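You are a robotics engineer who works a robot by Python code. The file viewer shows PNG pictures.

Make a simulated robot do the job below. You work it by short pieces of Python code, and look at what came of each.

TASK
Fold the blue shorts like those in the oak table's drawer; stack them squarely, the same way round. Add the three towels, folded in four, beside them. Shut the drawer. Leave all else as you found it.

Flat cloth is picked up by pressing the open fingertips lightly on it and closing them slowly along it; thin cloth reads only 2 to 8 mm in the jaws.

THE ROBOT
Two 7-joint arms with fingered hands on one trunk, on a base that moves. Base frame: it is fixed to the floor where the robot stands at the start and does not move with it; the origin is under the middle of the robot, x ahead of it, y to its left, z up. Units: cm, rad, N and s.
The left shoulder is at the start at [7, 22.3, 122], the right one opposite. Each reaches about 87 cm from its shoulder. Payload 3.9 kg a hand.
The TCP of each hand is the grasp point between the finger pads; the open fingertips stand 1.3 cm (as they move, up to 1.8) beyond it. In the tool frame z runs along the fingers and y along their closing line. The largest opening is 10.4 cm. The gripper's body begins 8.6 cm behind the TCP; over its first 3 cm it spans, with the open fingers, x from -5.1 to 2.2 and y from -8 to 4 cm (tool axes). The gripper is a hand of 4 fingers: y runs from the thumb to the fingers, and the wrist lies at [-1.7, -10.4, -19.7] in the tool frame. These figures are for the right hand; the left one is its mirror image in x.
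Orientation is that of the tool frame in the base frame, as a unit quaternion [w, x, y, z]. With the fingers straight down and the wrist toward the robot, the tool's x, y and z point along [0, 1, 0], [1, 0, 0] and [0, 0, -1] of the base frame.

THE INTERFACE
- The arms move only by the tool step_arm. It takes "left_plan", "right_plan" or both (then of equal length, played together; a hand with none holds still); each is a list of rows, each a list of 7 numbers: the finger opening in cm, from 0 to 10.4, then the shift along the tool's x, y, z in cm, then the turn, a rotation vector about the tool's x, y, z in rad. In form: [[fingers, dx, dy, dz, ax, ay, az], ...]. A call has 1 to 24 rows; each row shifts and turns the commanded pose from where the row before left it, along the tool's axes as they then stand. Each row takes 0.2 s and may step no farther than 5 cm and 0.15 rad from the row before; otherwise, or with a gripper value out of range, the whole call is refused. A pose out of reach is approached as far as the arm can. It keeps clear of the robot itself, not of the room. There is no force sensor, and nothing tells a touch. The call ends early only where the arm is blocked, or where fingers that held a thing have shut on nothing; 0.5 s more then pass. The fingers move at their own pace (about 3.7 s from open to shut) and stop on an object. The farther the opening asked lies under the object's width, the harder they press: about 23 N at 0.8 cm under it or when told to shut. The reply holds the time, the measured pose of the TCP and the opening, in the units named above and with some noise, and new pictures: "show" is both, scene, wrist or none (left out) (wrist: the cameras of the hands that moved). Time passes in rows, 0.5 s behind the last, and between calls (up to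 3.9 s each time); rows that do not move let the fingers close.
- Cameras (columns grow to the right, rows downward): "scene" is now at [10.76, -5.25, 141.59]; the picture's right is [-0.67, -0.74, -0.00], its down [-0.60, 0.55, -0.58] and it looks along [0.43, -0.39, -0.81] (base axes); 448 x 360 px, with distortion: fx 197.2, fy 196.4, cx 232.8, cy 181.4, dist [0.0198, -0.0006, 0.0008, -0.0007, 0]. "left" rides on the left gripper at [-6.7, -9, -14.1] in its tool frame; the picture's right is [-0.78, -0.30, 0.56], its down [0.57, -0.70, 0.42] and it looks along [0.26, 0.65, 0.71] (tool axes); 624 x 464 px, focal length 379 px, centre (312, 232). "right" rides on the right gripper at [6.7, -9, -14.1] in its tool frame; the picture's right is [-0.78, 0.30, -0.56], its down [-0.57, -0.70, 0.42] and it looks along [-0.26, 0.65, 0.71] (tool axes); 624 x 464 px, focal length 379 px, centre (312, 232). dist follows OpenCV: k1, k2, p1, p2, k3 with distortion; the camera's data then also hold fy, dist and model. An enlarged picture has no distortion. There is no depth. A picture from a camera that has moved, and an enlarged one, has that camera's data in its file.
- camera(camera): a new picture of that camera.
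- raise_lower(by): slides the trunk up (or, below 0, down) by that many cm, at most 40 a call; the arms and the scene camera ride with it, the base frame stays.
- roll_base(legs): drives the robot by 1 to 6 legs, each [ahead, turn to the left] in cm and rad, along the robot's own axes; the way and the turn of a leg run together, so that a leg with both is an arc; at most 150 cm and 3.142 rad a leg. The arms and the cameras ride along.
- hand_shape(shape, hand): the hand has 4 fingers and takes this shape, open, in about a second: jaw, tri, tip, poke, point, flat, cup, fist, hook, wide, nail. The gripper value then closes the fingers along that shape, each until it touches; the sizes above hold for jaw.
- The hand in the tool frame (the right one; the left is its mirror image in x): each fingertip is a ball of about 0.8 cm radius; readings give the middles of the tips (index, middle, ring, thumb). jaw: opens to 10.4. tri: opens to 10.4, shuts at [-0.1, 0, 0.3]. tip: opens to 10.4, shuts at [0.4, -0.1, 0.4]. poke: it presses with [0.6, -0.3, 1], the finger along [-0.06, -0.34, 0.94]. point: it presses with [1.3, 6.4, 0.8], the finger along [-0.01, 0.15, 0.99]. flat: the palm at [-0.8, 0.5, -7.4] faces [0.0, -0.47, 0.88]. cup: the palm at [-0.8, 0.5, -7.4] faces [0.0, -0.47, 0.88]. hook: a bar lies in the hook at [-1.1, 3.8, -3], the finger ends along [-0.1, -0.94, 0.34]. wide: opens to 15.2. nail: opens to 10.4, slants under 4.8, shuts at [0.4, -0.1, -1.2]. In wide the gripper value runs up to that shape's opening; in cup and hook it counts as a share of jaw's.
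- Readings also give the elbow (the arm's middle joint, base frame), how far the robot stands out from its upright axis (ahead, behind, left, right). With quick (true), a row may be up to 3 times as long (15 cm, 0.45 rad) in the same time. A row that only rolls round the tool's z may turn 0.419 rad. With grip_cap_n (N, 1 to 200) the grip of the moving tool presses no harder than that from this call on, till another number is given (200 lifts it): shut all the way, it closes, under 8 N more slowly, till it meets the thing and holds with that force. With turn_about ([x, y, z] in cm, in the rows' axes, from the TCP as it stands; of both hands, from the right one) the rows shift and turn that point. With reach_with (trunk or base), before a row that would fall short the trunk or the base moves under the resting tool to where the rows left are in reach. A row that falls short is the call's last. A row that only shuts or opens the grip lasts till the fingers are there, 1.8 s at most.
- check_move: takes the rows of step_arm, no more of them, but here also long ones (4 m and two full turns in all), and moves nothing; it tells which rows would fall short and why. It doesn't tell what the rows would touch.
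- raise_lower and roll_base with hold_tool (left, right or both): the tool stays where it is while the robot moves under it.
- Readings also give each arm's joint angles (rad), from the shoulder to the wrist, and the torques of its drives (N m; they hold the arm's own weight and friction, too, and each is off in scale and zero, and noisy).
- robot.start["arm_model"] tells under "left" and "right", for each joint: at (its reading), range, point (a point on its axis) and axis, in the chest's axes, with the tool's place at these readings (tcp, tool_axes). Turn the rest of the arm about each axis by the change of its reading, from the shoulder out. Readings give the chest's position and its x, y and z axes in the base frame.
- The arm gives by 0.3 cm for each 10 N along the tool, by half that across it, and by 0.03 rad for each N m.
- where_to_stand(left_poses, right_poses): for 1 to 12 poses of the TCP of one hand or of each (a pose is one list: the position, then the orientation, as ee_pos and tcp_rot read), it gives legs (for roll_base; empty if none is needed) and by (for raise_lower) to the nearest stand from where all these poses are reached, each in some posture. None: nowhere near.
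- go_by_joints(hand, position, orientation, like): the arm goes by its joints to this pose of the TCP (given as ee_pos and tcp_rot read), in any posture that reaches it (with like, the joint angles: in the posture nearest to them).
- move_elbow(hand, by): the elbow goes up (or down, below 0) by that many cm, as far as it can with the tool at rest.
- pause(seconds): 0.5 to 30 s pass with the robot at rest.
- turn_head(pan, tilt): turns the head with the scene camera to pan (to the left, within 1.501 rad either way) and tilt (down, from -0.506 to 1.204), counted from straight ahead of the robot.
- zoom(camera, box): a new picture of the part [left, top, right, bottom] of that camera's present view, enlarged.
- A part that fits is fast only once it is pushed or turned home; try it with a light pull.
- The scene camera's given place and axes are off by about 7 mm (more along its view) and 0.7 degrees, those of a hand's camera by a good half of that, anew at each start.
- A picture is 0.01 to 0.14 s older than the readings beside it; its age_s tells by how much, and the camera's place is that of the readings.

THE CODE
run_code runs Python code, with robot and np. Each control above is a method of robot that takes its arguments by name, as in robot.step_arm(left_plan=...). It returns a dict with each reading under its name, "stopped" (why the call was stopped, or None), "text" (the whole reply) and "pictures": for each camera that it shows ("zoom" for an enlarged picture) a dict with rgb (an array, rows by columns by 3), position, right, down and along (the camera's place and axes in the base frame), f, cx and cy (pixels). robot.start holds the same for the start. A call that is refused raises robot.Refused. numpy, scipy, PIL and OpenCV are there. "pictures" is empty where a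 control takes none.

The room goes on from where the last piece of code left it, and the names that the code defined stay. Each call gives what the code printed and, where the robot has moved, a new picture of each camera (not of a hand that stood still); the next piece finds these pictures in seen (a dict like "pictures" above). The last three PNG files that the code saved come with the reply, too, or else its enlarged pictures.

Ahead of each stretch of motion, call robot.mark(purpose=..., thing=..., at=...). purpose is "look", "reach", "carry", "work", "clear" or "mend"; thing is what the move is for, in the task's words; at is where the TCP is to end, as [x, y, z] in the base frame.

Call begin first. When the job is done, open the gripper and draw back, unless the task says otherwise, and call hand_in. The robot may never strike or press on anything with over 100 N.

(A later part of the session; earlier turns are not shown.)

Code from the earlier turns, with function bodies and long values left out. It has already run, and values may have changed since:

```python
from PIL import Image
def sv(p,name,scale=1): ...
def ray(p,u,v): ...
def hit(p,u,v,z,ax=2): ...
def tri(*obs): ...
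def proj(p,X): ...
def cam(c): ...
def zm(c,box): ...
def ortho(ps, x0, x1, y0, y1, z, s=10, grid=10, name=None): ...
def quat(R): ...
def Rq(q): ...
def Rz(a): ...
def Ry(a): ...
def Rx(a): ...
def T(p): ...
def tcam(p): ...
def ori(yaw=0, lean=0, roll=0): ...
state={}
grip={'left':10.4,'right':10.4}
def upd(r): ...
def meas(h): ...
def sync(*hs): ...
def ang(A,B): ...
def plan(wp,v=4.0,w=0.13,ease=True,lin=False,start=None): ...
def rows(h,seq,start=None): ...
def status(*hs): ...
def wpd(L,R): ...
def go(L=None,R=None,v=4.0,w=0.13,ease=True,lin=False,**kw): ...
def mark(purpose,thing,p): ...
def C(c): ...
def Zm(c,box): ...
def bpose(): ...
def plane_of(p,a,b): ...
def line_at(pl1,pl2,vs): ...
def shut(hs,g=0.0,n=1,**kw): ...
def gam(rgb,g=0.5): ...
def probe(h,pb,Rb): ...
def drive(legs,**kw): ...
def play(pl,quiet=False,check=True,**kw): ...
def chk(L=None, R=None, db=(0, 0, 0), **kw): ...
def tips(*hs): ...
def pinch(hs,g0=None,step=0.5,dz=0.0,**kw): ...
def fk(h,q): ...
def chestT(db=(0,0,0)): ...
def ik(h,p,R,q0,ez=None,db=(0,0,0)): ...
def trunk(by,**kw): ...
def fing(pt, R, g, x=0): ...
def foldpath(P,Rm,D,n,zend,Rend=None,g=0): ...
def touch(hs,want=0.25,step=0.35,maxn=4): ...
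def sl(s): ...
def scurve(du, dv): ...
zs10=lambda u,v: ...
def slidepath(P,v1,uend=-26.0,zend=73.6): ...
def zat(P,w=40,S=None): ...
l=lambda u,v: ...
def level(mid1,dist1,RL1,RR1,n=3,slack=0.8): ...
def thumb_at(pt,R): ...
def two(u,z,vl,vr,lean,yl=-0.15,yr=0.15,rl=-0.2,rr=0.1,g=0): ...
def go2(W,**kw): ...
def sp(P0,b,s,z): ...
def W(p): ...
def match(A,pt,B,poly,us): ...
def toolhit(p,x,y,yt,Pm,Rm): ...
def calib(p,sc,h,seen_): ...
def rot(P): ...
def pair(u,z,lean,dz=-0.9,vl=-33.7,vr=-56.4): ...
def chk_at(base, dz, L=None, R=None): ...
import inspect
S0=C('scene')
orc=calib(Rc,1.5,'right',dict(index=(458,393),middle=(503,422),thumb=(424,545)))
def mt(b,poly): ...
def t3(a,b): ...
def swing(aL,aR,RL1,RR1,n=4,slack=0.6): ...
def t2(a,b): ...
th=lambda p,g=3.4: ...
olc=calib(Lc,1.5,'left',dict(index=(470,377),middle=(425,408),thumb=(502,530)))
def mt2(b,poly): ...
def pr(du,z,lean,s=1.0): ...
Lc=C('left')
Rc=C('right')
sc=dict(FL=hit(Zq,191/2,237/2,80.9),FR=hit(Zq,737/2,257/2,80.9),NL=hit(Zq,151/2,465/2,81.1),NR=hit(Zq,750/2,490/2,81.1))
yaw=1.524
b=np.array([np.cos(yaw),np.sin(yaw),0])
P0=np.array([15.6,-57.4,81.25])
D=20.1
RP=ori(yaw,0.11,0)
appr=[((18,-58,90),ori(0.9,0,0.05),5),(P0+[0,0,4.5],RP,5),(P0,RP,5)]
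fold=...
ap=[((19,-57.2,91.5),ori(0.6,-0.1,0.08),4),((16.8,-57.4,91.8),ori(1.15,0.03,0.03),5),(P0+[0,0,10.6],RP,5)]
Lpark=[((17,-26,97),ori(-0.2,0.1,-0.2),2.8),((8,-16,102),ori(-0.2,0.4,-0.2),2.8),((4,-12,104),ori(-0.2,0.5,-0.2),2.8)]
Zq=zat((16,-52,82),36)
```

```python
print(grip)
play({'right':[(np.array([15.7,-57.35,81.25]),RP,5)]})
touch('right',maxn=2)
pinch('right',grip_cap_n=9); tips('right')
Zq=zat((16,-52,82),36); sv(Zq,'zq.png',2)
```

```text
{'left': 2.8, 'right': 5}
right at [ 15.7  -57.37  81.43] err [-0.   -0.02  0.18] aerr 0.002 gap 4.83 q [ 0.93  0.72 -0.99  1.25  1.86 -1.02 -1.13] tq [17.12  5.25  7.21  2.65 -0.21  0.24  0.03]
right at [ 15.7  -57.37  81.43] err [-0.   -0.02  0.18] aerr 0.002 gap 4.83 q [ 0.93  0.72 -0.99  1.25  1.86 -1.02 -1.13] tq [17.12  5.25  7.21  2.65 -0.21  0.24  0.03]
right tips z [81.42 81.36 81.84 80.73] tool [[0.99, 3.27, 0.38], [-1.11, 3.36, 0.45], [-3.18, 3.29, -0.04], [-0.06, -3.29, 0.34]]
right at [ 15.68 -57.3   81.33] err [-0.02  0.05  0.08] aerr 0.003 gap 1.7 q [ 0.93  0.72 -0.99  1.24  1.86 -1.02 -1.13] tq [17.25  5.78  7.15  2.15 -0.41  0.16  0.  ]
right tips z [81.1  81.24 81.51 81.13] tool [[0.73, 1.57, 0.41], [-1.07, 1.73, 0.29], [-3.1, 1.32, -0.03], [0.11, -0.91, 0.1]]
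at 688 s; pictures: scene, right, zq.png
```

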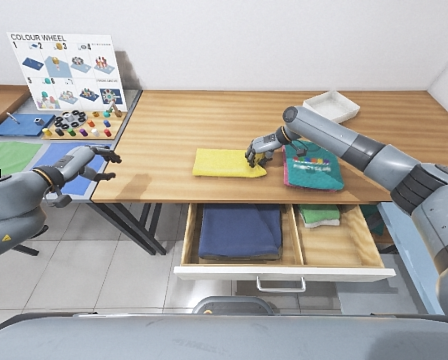

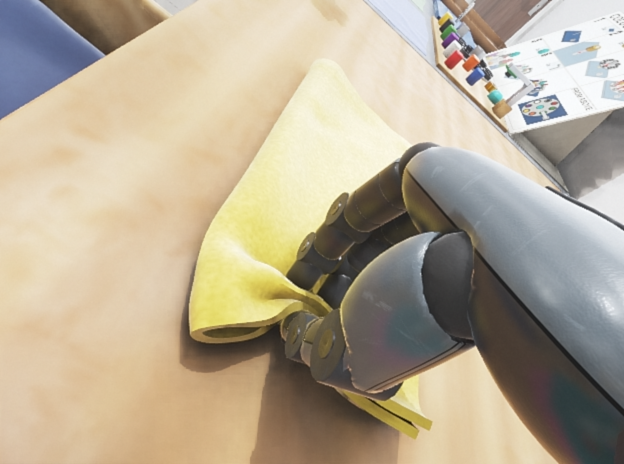

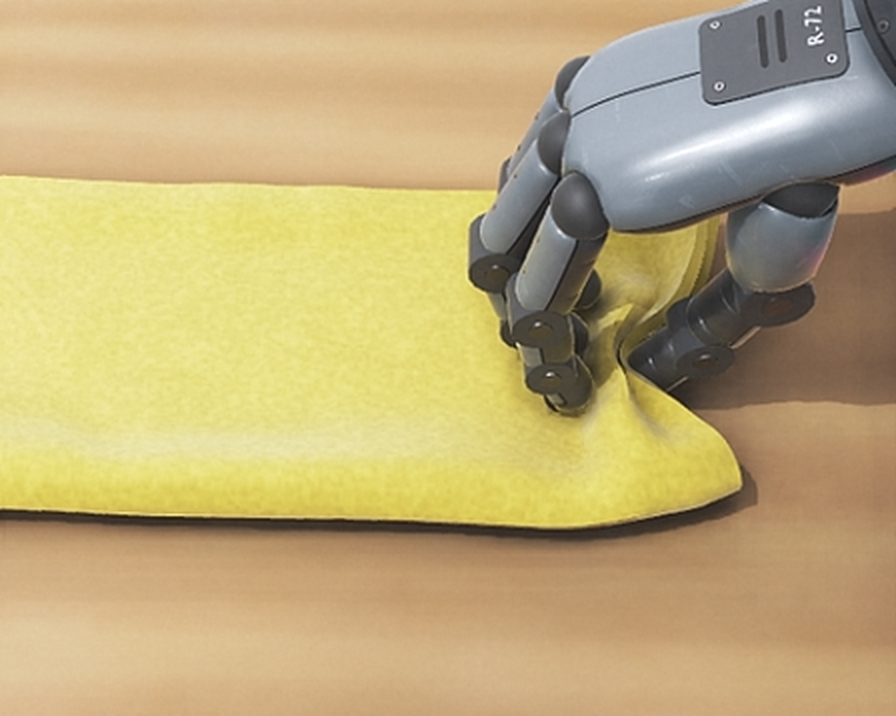

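```python
P0=np.array([15.7,-57.35,81.25])
mark('work','yellow towel',sp(P0,b,18.4,84.3))
go(R=[(sp(P0,b,0.8,84.5),ori(yaw,0.1),0),(sp(P0,b,4.2,88.5),ori(yaw,0.05),0),(sp(P0,b,8.8,90.4),ori(yaw,-0.05),0)],v=2.2); tips('right')
Zq=zat((16,-47,83),50); sv(Zq,'zq.png',2); Lc=C('left'); Zl=Zm('left',[400,20,624,290]); sv(Zl,'zl.png',1.5)
```

```text
right at [ 16.13 -48.59  90.36] err [ 0.02 -0.03 -0.04] aerr 0.005 gap 1.35 q [ 1.18  0.64 -1.1   1.35  1.7  -1.08 -0.73] tq [19.92  4.71  9.65  2.52 -0.38  0.65 -0.01]
right tips z [89.8  90.07 90.29 90.29] tool [[0.85, 1.39, 0.5], [-1.12, 1.41, 0.23], [-2.91, 0.93, 0.03], [0.0, -0.93, 0.11]]
at 690 s; pictures: scene, right, zq.png, zl.png
```

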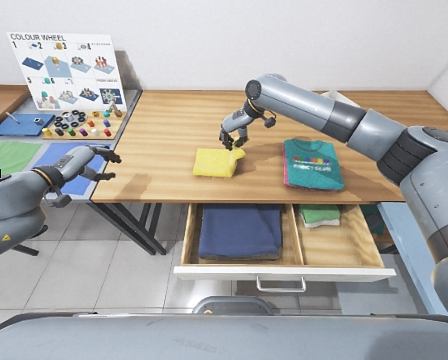

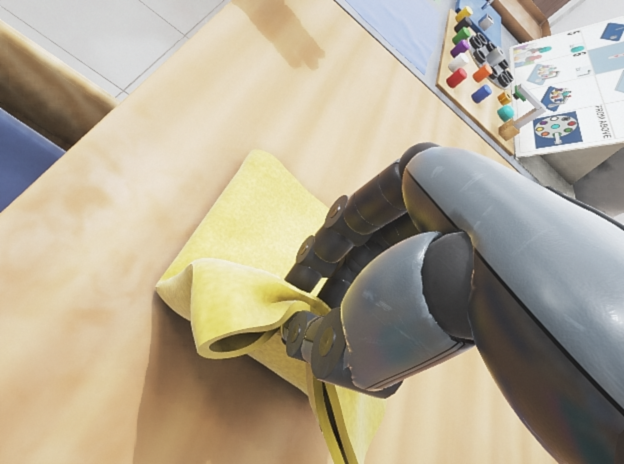

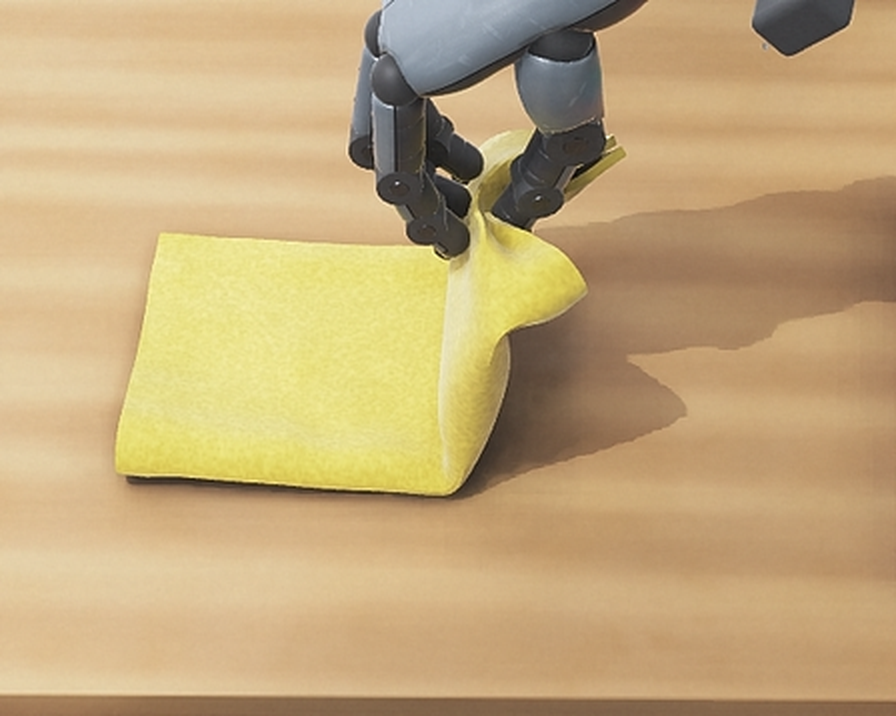

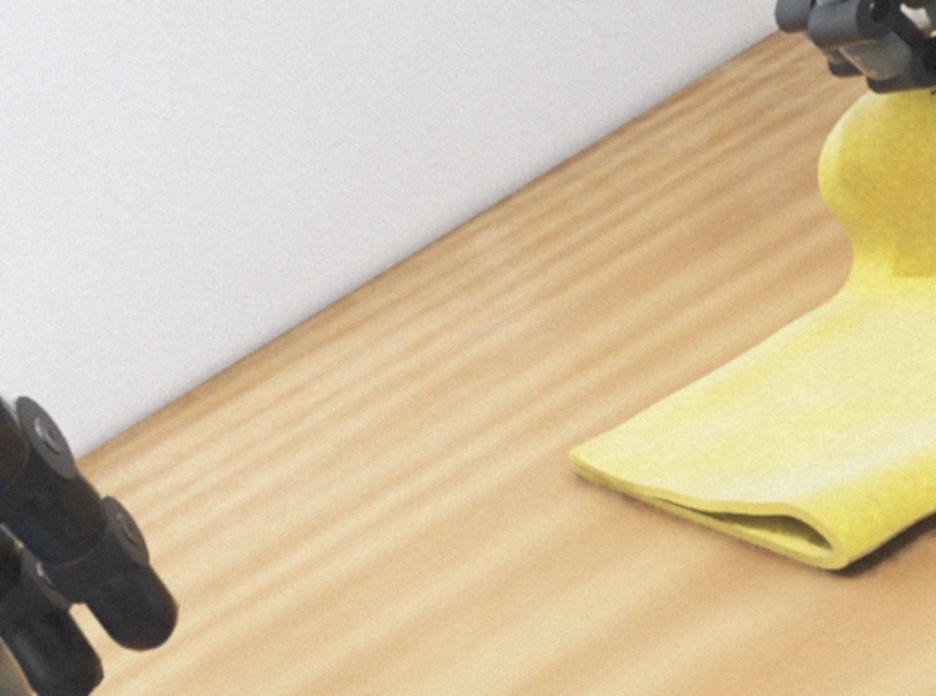

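```python
FL=hit(Zq,160/2,234/2,80.9); NL=hit(Zq,118/2,472/2,81.1); print(FL.round(1),NL.round(1),hit(Zq,450/2,493/2,81).round(1))
dist=((FL+NL)/2-P0)@b; D=dist-6; print(dist,D)
endp=[(sp(P0,b,D-3.6,87.8),ori(yaw,-0.2),0),(sp(P0,b,D,84.4),ori(yaw,-0.33),0)]
chk(R=endp,v=2.0)
```

```text
[ 25.5 -33.3  80.9] [ 11.5 -33.1  81.1] [ 10.5 -46.9  81. ]
24.259958741339442 18.259958741339442
7 rows; ['every row is in reach']
at 690 s; pictures: scene
```

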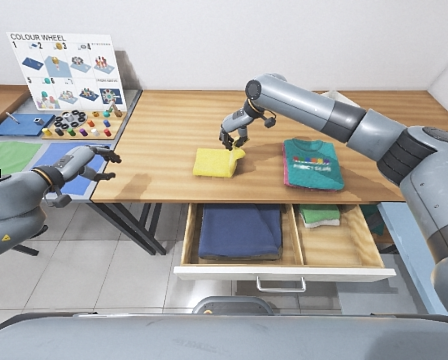

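```python
go(R=endp,v=2.0); tips('right')
Zq=zat((17,-40,83),42); sv(Zq,'zq.png',2); Lc=C('left'); Zl=Zm('left',[400,20,624,290]); sv(Zl,'zl.png',1.5)
```

```text
right at [ 16.5  -39.14  84.41] err [-0.05 -0.02  0.01] aerr 0.004 gap 1.32 q [ 1.34  0.11 -1.27  0.77  1.55 -1.15 -0.68] tq [20.76  3.44  6.06  1.77 -0.66  0.46  0.07]
right tips z [83.62 83.74 84.09 84.61] tool [[0.76, 1.28, 0.39], [-1.12, 1.41, 0.23], [-2.91, 0.93, 0.03], [0.0, -0.93, 0.11]]
at 692 s; pictures: scene, right, zq.png, zl.png
```

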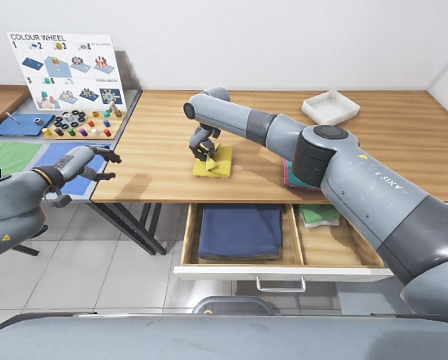

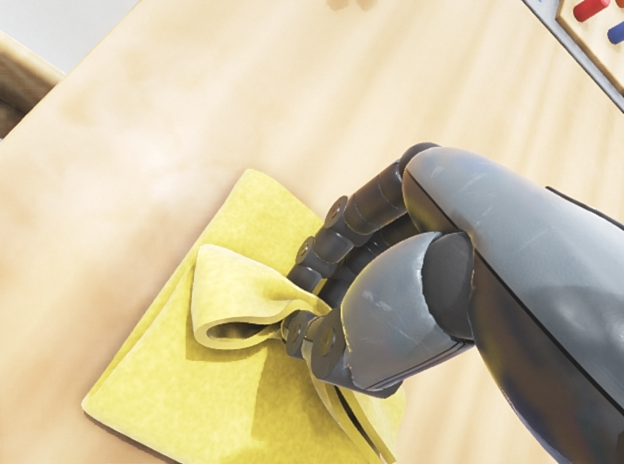

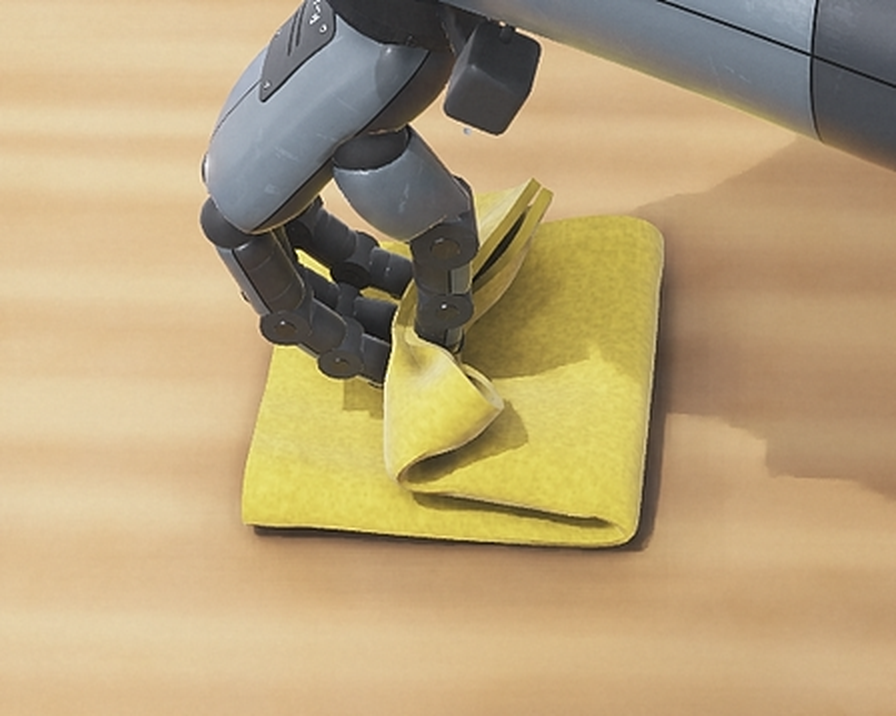

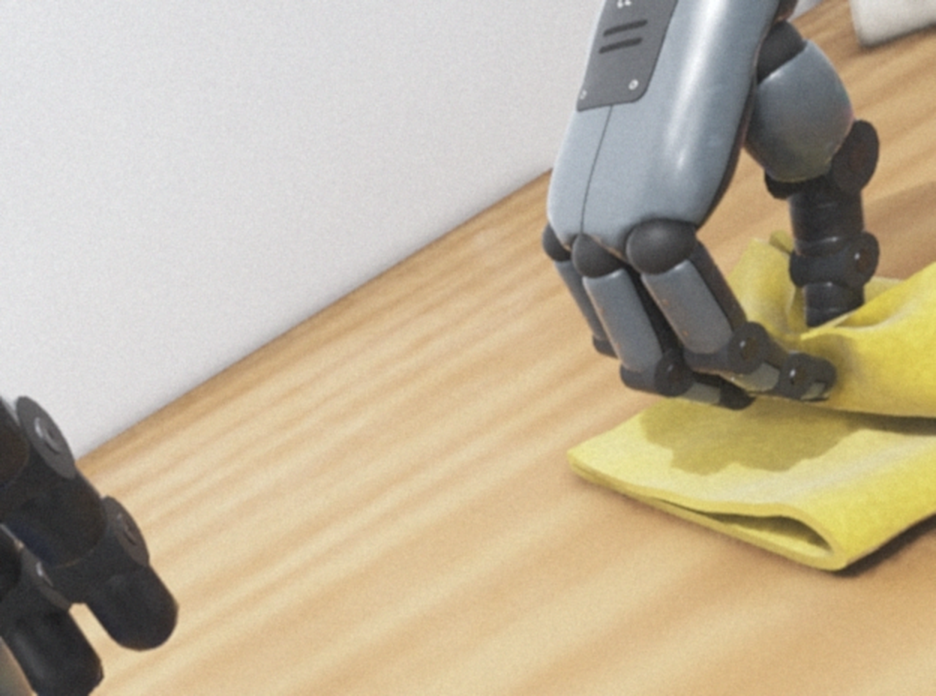

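```python
NL=hit(Zq,243/2,522/2,81.1); NR=hit(Zq,638/2,532/2,81.5); FR=hit(Zq,663/2,235/2,81.5)
print(NL.round(1),NR.round(1),FR.round(1),(NL-NR)@b,(FL-FR)@b)
print(hit(Zq,410/2,492/2,83).round(1),hit(Zq,600/2,217/2,82).round(1))
```

```text
[ 11.4 -33.   81.1] [ 10.7 -46.8  81.5] [ 25.  -47.6  81.5] 13.848726184875748 14.332365847742766
[ 11.2 -39.   83. ] [ 25.5 -45.2  82. ]
at 692 s; pictures: none, as the robot has not moved
```

```python
Re=ori(yaw,-0.33); D2=D+1.4
go(R=[(sp(P0,b,D2,84.2),Re,0)],v=1.0,quiet=True)
mark('clear','yellow towel',sp(P0,b,D2+1.5,92))
pl=[(sp(P0,b,D2,84.2),Re,5.0)]+[(sp(P0,b,D2+s,z),ori(yaw,l),5.0) for s,z,l in [(0.4,84.9,-0.33),(1.0,86.3,-0.3),(1.5,88.4,-0.25),(1.5,90.6,-0.18),(0.8,92.5,-0.1)]]
play({'right':pl})
Zq=zat((17,-40,83),42); sv(Zq,'zq.png',2); Lc=C('left'); Zl=Zm('left',[400,20,624,290]); sv(Zl,'zl.png',1.5)
```

```text
right at [ 16.66 -36.9   92.52] err [-0.    0.01  0.02] aerr 0.008 gap 5.02 q [ 1.35  0.3  -1.14  1.05  1.63 -1.11 -0.63] tq [20.98  3.43  7.9   1.64 -0.4   0.51  0.01]
at 696 s; pictures: scene, right, zq.png, zl.png
```

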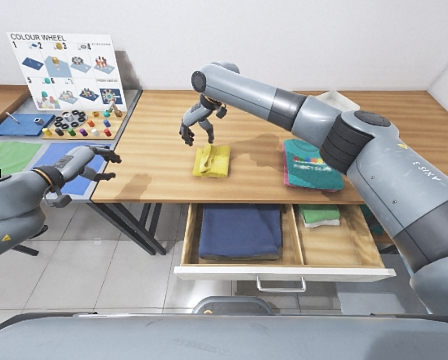

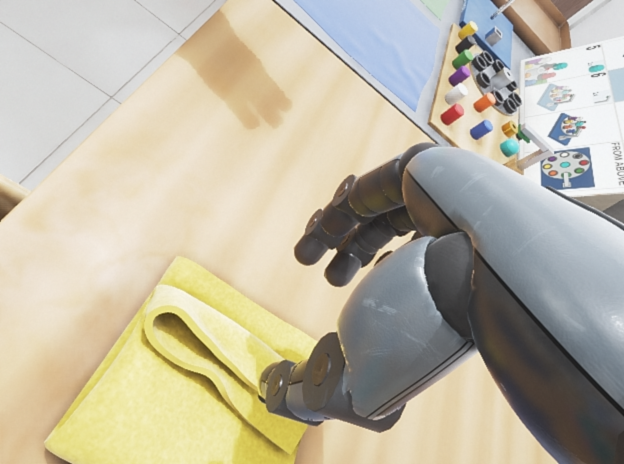

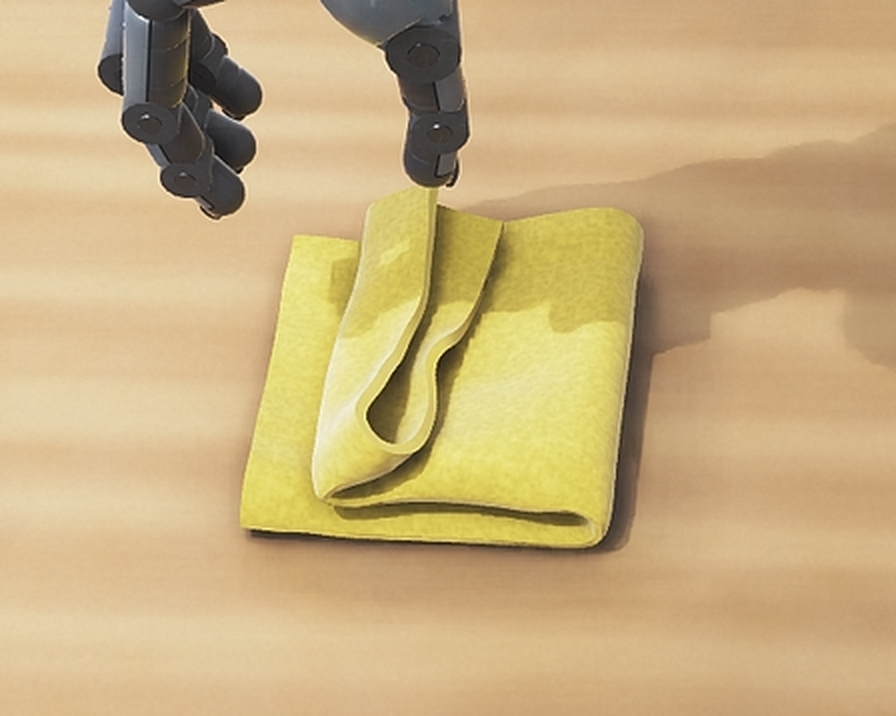

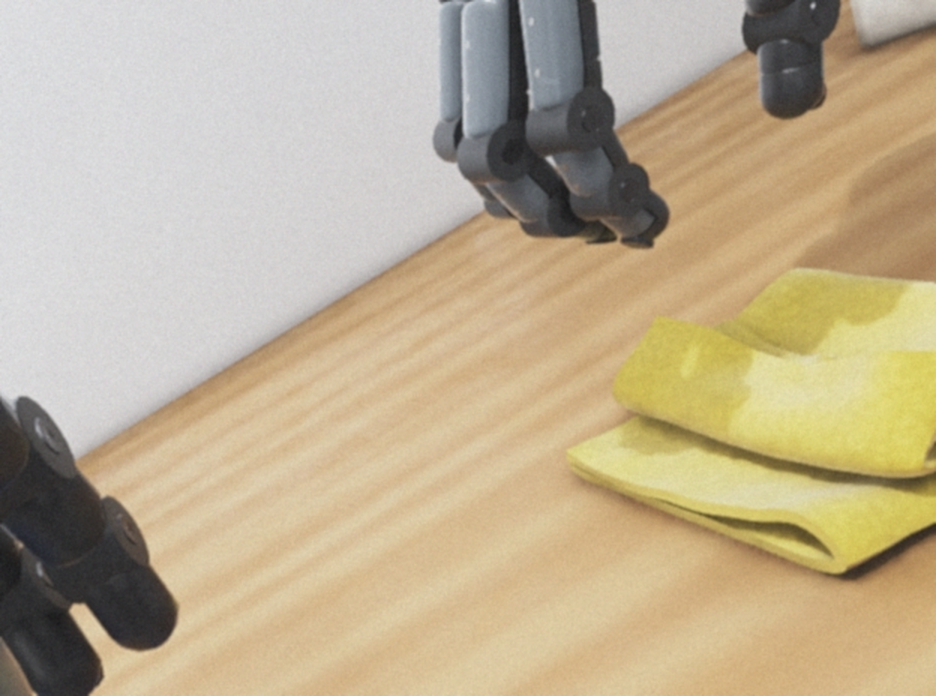

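```python
Rc=C('right'); Zq=zat((17,-40,83),30); sv(Zq,'zq.png',2); Zr=Zm('right',[30,240,330,464]); sv(Zr,'zr.png',1.5)
Lc=C('left'); sv(Lc,'lc.png',1.5)
```

```text
at 696 s; pictures: zq.png, zr.png, lc.png
```

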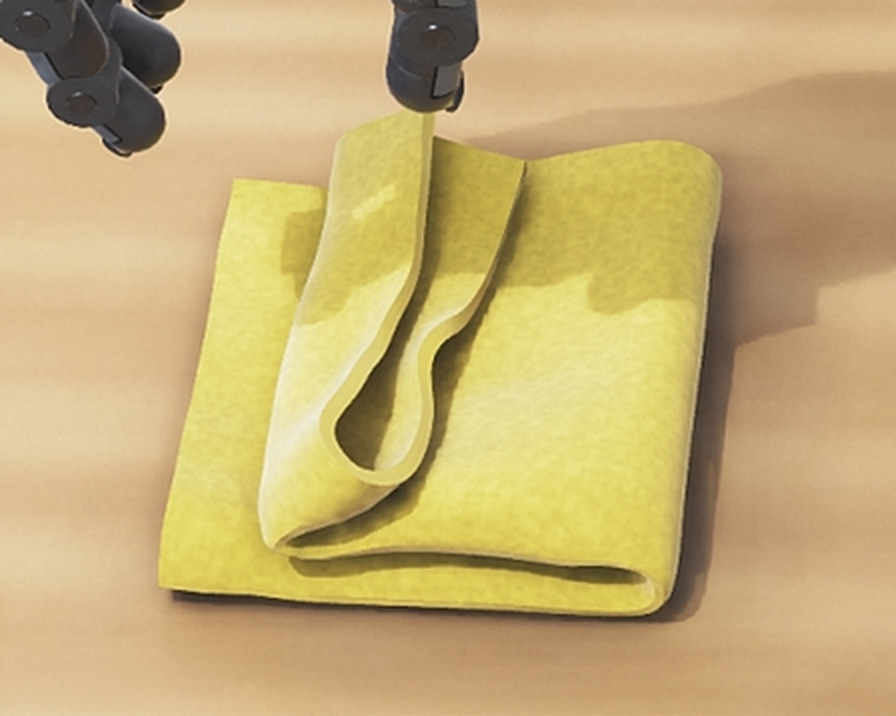

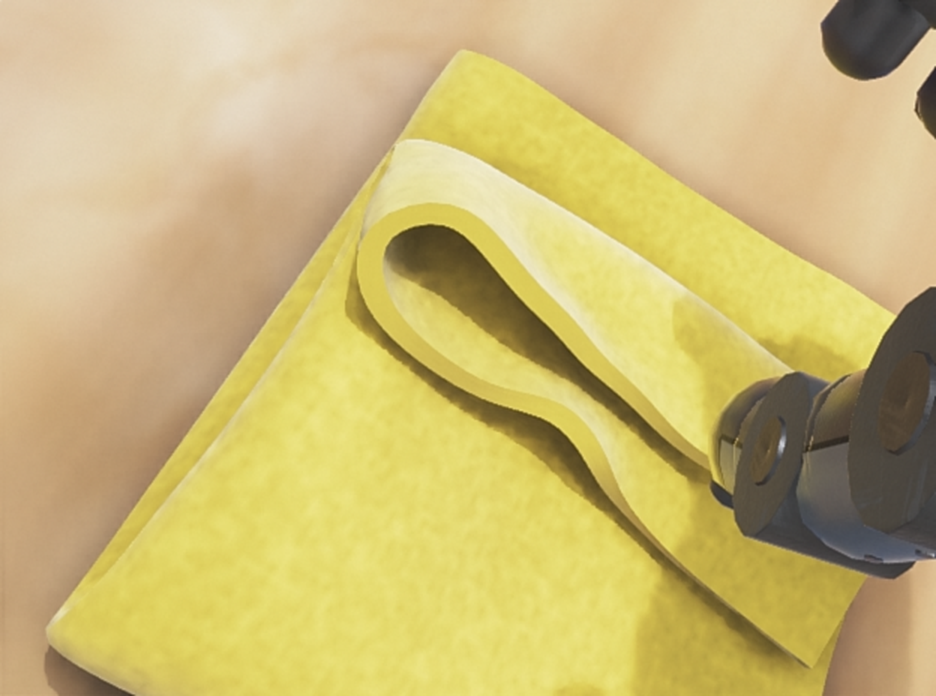

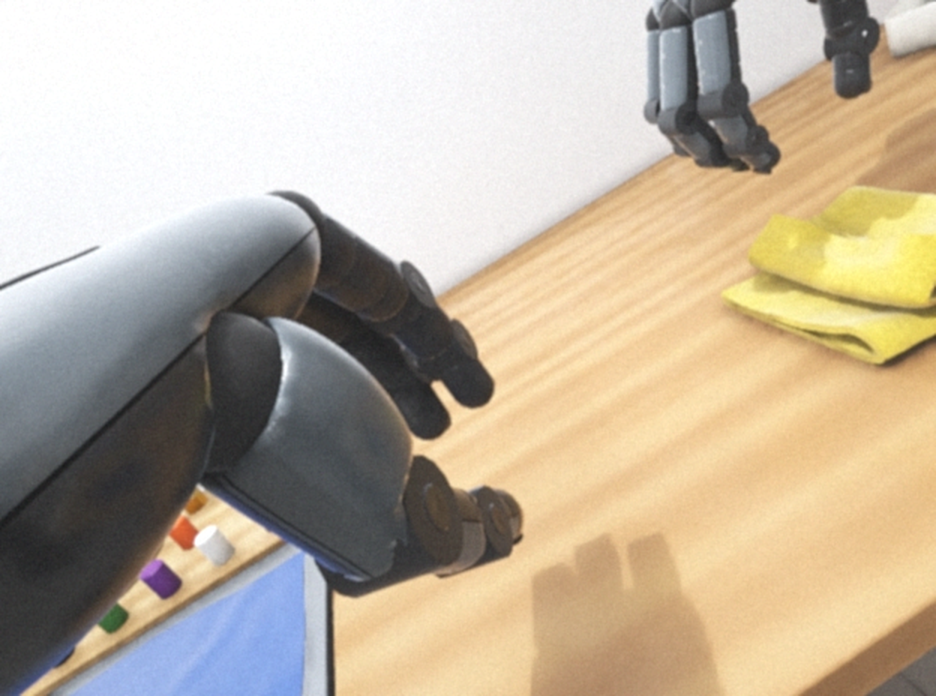

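```python
oz=calib(Zq,2,'right',dict(index=(137,122),thumb=(425,78)))
ozr=calib(Zr,1.5,'right',dict(index=(866,36),thumb=(757,432)))
print(oz,ozr)
def t2(a,b): return tri((Zq,*(np.array(a)/2+oz)),(Zr,*(np.array(b)/1.5+ozr)))
for n,a,b_ in [('inner far corner',(525,163),(811,666)),('bump',(435,335),(560,412)),('tube near',(378,478),(372,245)),('NL',(160,585),(463,52)),('NR',(660,608),(48,633)),('hinge near',(275,545),(400,145))]:
    X,e=t2(a,b_); print(n,X.round(1),e)
inner=[(378,478),(410,465),(425,420),(425,370),(435,335),(470,308),(500,250),(525,163)]
for b_ in [(378,305),(420,352),(490,393),(600,470),(690,575)]: mt(b_,inner)
outer=[(378,478),(345,462),(328,430),(340,390),(385,335),(415,270),(430,150)]
for b_ in [(430,213),(490,250),(560,325),(640,405)]: mt(b_,outer)
```

```text
[ 1.58 10.56] [14.94 -4.51]
inner far corner [ 24.2 -41.5  82.2] [0.06, 0.06]
bump [ 16.1 -39.7  84.2] [0.11, 0.11]
tube near [ 11.5 -38.6  84.2] [0.12, 0.12]
NL [ 11.3 -32.7  80.2] [0.08, 0.08]
NR [ 10.6 -45.6  80.2] [0.15, 0.15]
hinge near [ 11.1 -35.9  82.1] [0.03, 0.03]
(378, 305) [ 12.2 -39.2  83.7] [0.0, 0.0] [403. 468.]
(420, 352) [ 13.3 -39.7  84.3] [0.0, 0.0] [425. 421.]
(490, 393) [ 15.3 -39.4  81.9] [0.0, 0.0] [425. 420.]
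(600, 470) [ 17.9 -39.9  82.6] [0.0, 0.0] [448. 325.]
(690, 575) [ 21.1 -40.8  81.4] [0.0, 0.0] [492. 265.]
(430, 213) [ 12.1 -37.7  85. ] [0.0, 0.0] [333. 440.]
(490, 250) [ 13.6 -37.3  83.3] [0.0, 0.0] [330. 434.]
(560, 325) [ 16.8 -36.7  78.7] [0.0, 0.0] [341. 455.]
(640, 405) [ 21.7 -36.   72. ] [0.0, 0.0] [356. 467.]
at 696 s; pictures: none, as the robot has not moved
```

```python
Rs=ori(1.524,0.22,0); g=7.5
ts=lambda v_,z_,u_=14.0: (np.array([u_+0.047*(v_+40),v_,z_])+Rs[:,1]*(g/2+0.8)-Rs[:,2]*0.25,Rs,g)
down=[ts(-42.2,88),ts(-42.0,85),ts(-41.3,83.6)]
sweep=[ts(-40.2,83.6),ts(-39.1,84.2),ts(-37.8,84.9),ts(-36,85.3),ts(-34,85.1),ts(-32.2,84.5),ts(-31,85),ts(-31,88)]
chk(R=down+sweep,v=1.5)
mark('mend','yellow towel',sweep[-1][0])
go(R=down,v=2.5); tips('right')
Zq=zat((17,-40,83),30); sv(Zq,'zq.png',2)
```

```text
17 rows; ['every row is in reach']
right at [ 14.24 -36.96  84.87] err [ 0.1  -0.04  0.03] aerr 0.003 gap 7.53 q [ 1.05  0.39 -1.05  1.2   1.7  -0.85 -0.85] tq [19.75  1.55  8.41  3.43 -0.12  0.59  0.02]
right tips z [85.47 85.44 85.72 83.51] tool [[1.15, 4.48, 0.38], [-1.07, 4.52, 0.43], [-3.31, 4.47, 0.14], [-0.01, -4.69, 0.35]]
at 698 s; pictures: scene, right, zq.png
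```

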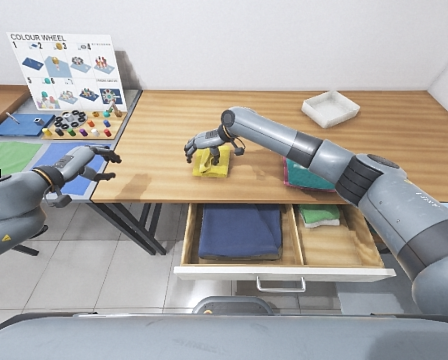

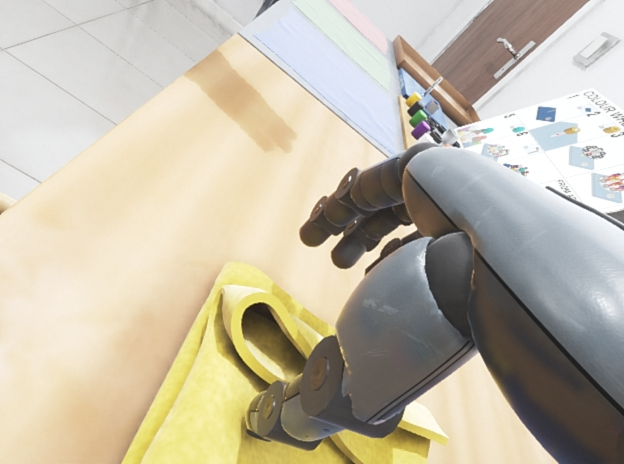

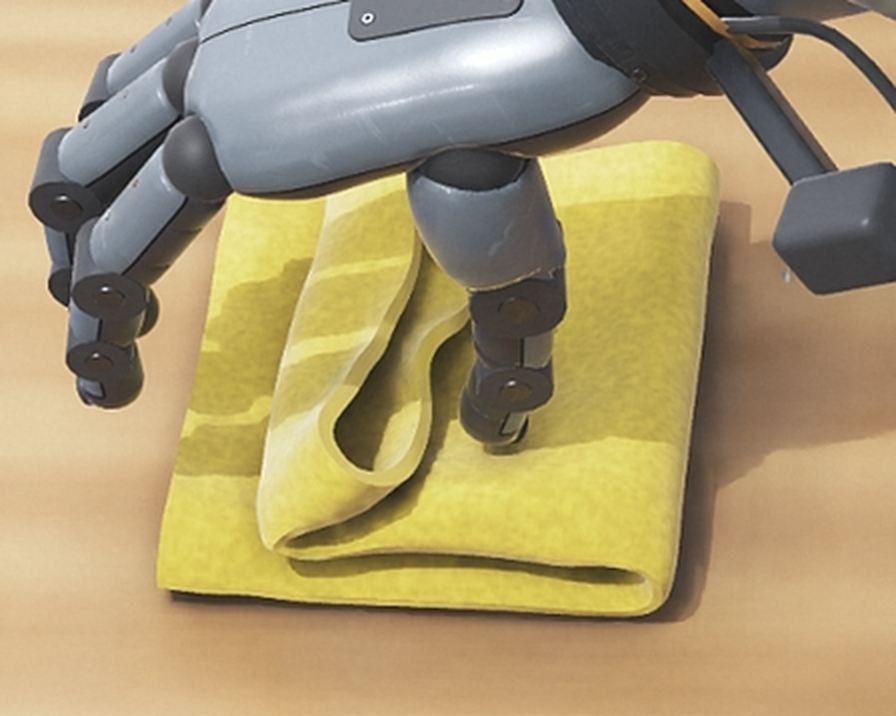

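```python
sweep=[ts(-40.2,83.75),ts(-39.1,84.25),ts(-37.8,84.9),ts(-36,85.3),ts(-34,85.2),ts(-32.3,84.8),ts(-31.2,85.4),ts(-31,88)]
go(R=sweep,v=1.3)
Zq=zat((17,-39,83),32); sv(Zq,'zq.png',2); Zl=Zm('left',[400,20,624,290]); sv(Zl,'zl.png',1.5)
```

```text
right at [ 14.64 -26.66  89.28] err [ 0.01 -0.04  0.04] aerr 0.003 gap 7.53 q [ 1.24  0.12 -1.05  0.93  1.69 -0.85 -0.79] tq [20.03  1.84  7.11  3.6  -0.22  0.69  0.04]
at 701 s; pictures: scene, right, zq.png, zl.png
```

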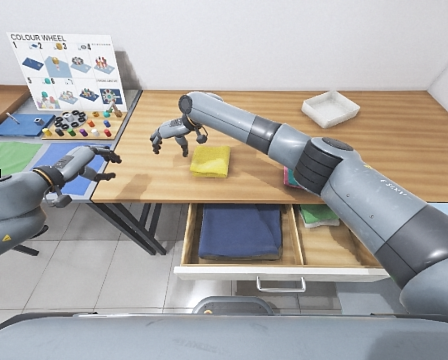

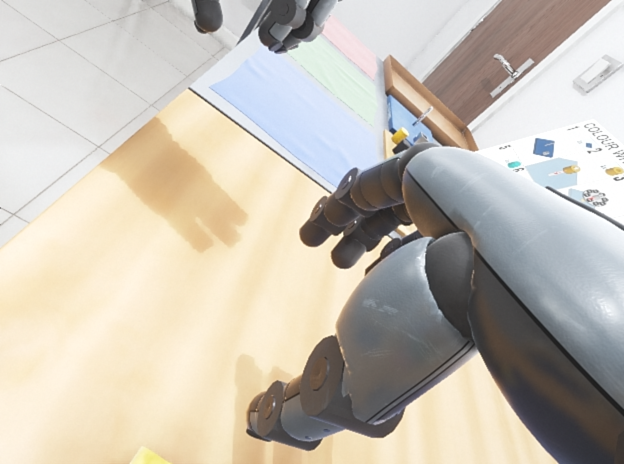

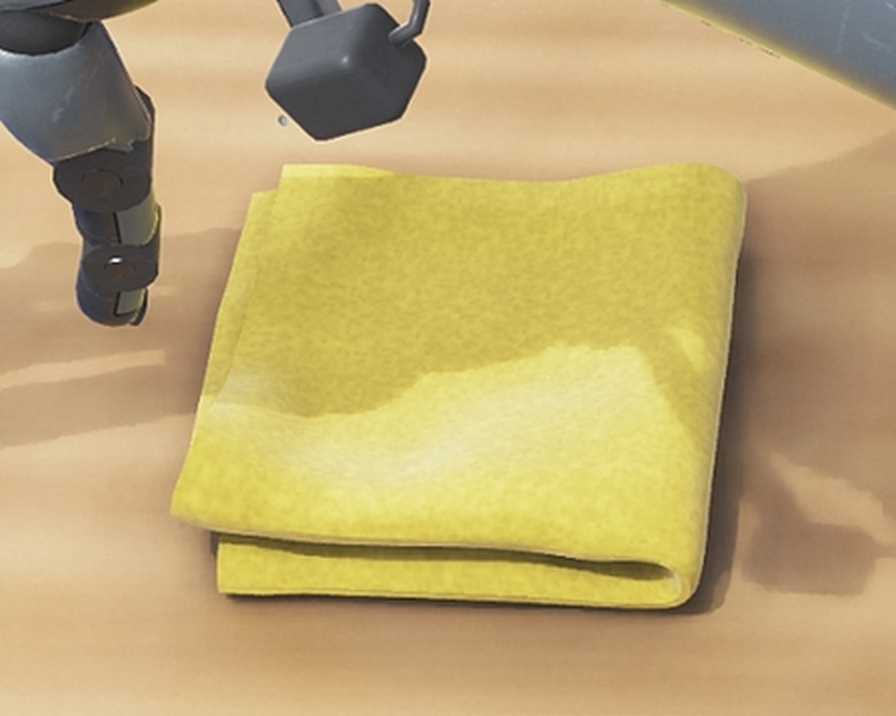

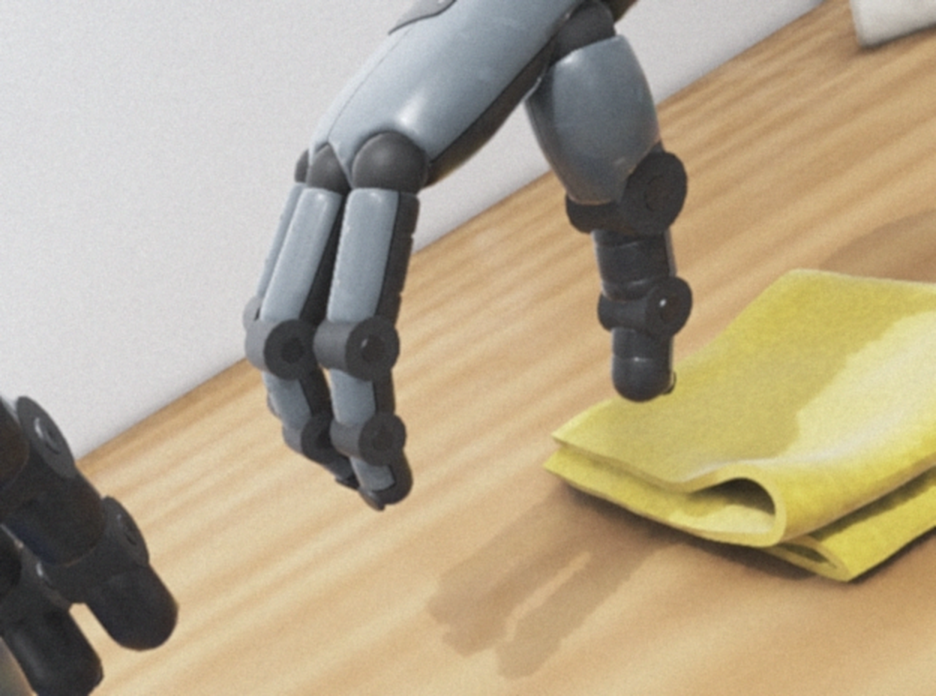

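```python
NR=hit(Zq,693/2,588/2,81.5); FR=hit(Zq,746/2,195/2,81.5); print(NR.round(1),FR.round(1),'near',hit(Zq,450/2,603/2,80.8).round(1),'far',hit(Zq,550/2,182/2,81.8).round(1),'left',hit(Zq,218/2,592/2,80.8).round(1),hit(Zq,172/2,515/2,82.5).round(1),hit(Zq,253/2,193/2,80.8).round(1),hit(Zq,284/2,165/2,81.8).round(1))
S1=C('scene'); Zd=Zm('scene',[280,190,410,294]); sv(Zd,'zd.png',2)
im=Image.fromarray(np.asarray(S0['rgb']).astype(np.uint8)).crop((280,195,400,291)).resize((960,768),Image.LANCZOS); im.save('s0c.png')
print(np.round(S0['position'],1),np.round(S1['position'],1))
```

```text
[ 10.7 -45.5  81.5] [ 25.2 -46.8  81.5] near [ 10.7 -39.1  80.8] far [ 25.4 -41.1  81.8] left [ 11.1 -32.8  80.8] [ 12.4 -31.8  82.5] [ 26.  -32.1  80.8] [ 26.1 -33.2  81.8]
[-33.3 -47.9 149.6] [-33.3 -47.9 139.6]
at 701 s; pictures: zd.png, s0c.png
```

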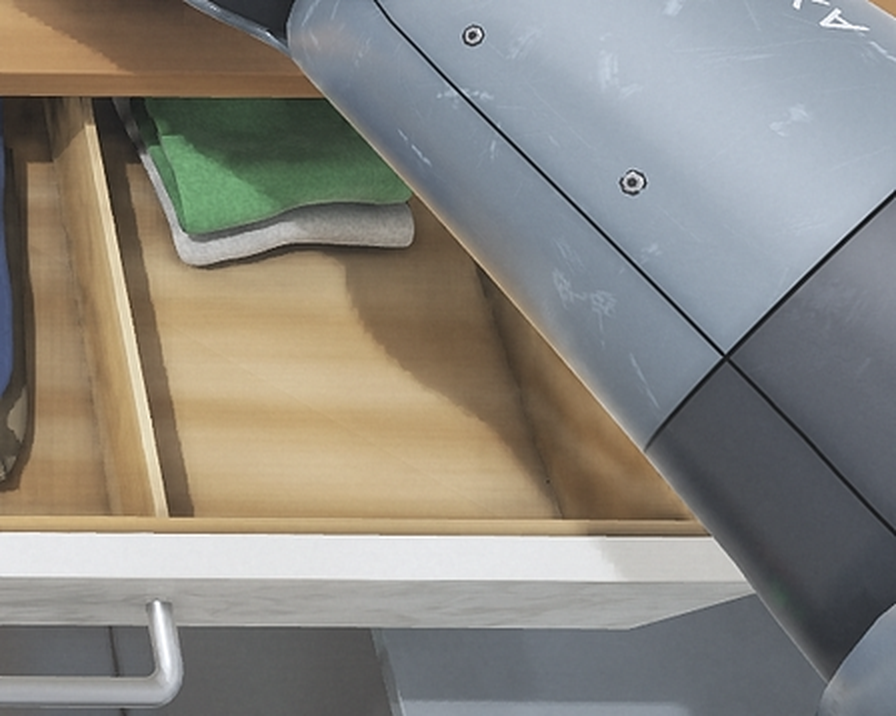

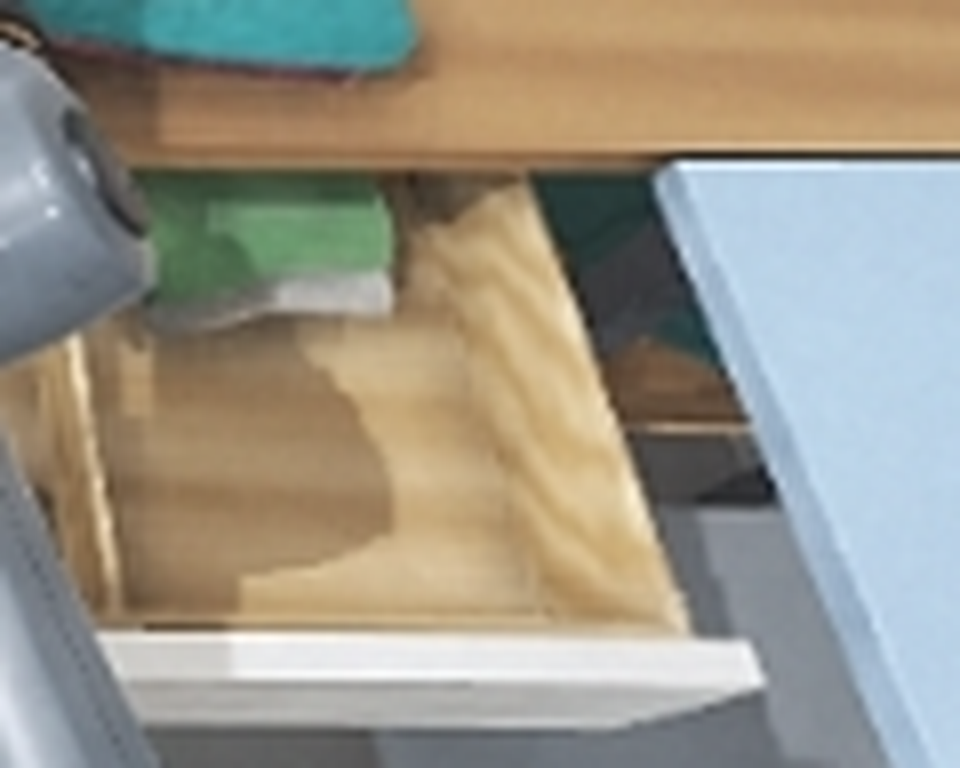

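```python
s0=lambda x,y:(S0,280+x/8,195+y/8)
zd=lambda x,y:(Zd,x/2,y/2)
print('floor/right wall',hit(*zd(560,517),66).round(1),hit(*zd(485,280),66).round(1),hit(*s0(535,610),66).round(1),hit(*s0(470,340),66).round(1))
for z in (74,75,76): print(z,'wall top',hit(*s0(688,630),z).round(1),hit(*s0(530,178),z).round(1),'front inner',hit(*zd(400,519),z).round(1),'panel in',hit(*zd(400,534),z+1).round(1),'panel out',hit(*zd(400,578),z+1).round(1),'panel corner',hit(*s0(762,683),z+1).round(1))
print('white near',hit(*zd(195,266),67).round(1),hit(*zd(300,246),67).round(1),hit(*zd(410,246),67).round(1))
print('divider top',hit(*zd(163,515),72.5).round(1),hit(*zd(88,100),72.5).round(1))
for z in (72,75,78,80): print(z,'blue table',hit(*s0(672,165),z).round(1),hit(*s0(935,765),z).round(1))
print('tri panel bottom corner',tri(zd(633,628),s0(618,727)))
```

```text
floor/right wall [-16.7 -92.7  66. ] [ -4.1 -93.2  66. ] [-16.8 -92.4  66. ] [ -3.4 -93.5  66. ]
74 wall top [-19.1 -94.5  74. ] [  2.4 -94.9  74. ] front inner [-18.6 -80.5  74. ] panel in [-19.5 -79.8  75. ] panel out [-21.3 -79.3  75. ] panel corner [-21.3 -96.1  75. ]
75 wall top [-19.3 -93.8  75. ] [  1.9 -94.3  75. ] front inner [-18.9 -80.   75. ] panel in [-19.7 -79.3  76. ] panel out [-21.5 -78.8  76. ] panel corner [-21.4 -95.5  76. ]
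76 wall top [-19.4 -93.2  76. ] [  1.4 -93.6  76. ] front inner [-19.1 -79.5  76. ] panel in [-19.9 -78.9  77. ] panel out [-21.7 -78.3  77. ] panel corner [-21.6 -94.8  77. ]
white near [ -3.7 -76.6  67. ] [ -2.5 -82.8  67. ] [ -2.5 -89.   67. ]
divider top [-18.1 -70.3  72.5] [  3.8 -70.6  72.5]
72 blue table [   4.1 -103.9   72. ] [ -23.9 -104.    72. ]
75 blue table [   2.7 -101.7   75. ] [ -24.2 -101.8   75. ]
78 blue table [  1.2 -99.6  78. ] [-24.6 -99.7  78. ]
80 blue table [  0.3 -98.1  80. ] [-24.8 -98.2  80. ]
tri panel bottom corner (array([-21.53, -95.56,  64.07]), [0.03, 0.03])
at 701 s; pictures: none, as the robot has not moved
```

```python
yp=1.5; PP=np.array([17.0,-44.0,81.55]); RPk=ori(yp,0.2,0)
pick=[((16,-37,89.5),ori(yp,0.2),6),(PP+[0,0.3,5],RPk,5),(PP,RPk,5)]
chk(R=pick)
carry=[((16,-44,97),ori(yp,0.45),0),((5,-58,98),ori(1.52,0.5),0),((-8,-71,94),ori(1.55,0.5),0),((-12,-75,86),ori(1.55,0.5),0)]
lay=[((-12,-75,78),ori(1.55,0.5),0),((-12,-78,75.3),ori(1.55,0.42),0),((-12,-81.3,72),ori(1.55,0.27),0),((-12,-83.2,68.5),ori(1.55,0.12),0)]
for dz in (0,5,10): print(dz); chk(R=carry+lay,db=(0,0,dz))
```

```text
7 rows; ['every row is in reach']
0
23 rows; ['every row is in reach']
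5
23 rows; ['every row is in reach']
10
23 rows; ['every row is in reach']
at 701 s; pictures: scene
```

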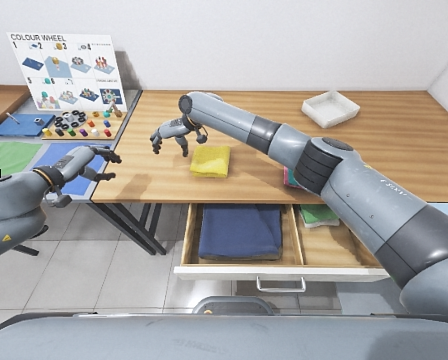

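```python
RH=ori(0,np.radians(62),0)
hand=[((-14,-80,84),ori(1.2,0.3),3.5),((-24,-68,86),ori(0.4,0.7),3.5),((-29,-61.5,77),RH,3.5),((-25.4,-61.5,70.6),RH,3.5),((-0.3,-61.5,70.6),RH,0)]
for dz in (0,10):
    for du in (0,-6,-12): print(dz,du,end=' '); chk(R=[lay[-1]]+hand,db=(du,0,dz))
```

```text
0 0 64 rows; ['right hand would fall short: row 16, 17, 18, 19, 20, 21, 22, 23 (row 16: joint 1, 4 at its end (1 is at the shoulder); short by 4.5 cm and 0.227 rad; another posture of the arm reaches the last pose; with reach_with the robot looks for a place from which the rows are in reach)']
0 -6 64 rows; ['right hand would fall short: row 17, 18, 19, 22, 23, 24 (row 17: joint 1, 5 at its end (1 is at the shoulder); short by 3.7 cm and 0.209 rad; another posture of the arm reaches the last pose; with reach_with the robot looks for a place from which the rows are in reach)']
0 -12 64 rows; ['every row is in reach']
10 0 70 rows; ['right hand would fall short: row 18, 20, 21, 22, 23, 24 (row 18: joint 1, 5 at its end (1 is at the shoulder); short by 5.2 cm and 0.244 rad; another posture of the arm reaches the last pose; with reach_with the robot looks for a place from which the rows are in reach)']
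10 -6 70 rows; ["right hand would fall short: row 20, 21, 22, 23, 24 (row 20: the arm would meet the robot's body; short by 1.7 cm and 0.017 rad; another posture of the arm reaches the last pose; with reach_with the robot looks for a place from which the rows are in reach)"]
10 -12 69 rows; ['right hand would fall short: row 8, 9, 18, 24 (row 8: the arm is stretched; short by 0.9 cm and 0.0 rad; the last pose is in reach with the trunk moved by -10.0 cm; with reach_with the robot looks for a place from which the rows are in reach)']
at 701 s; pictures: scene
```

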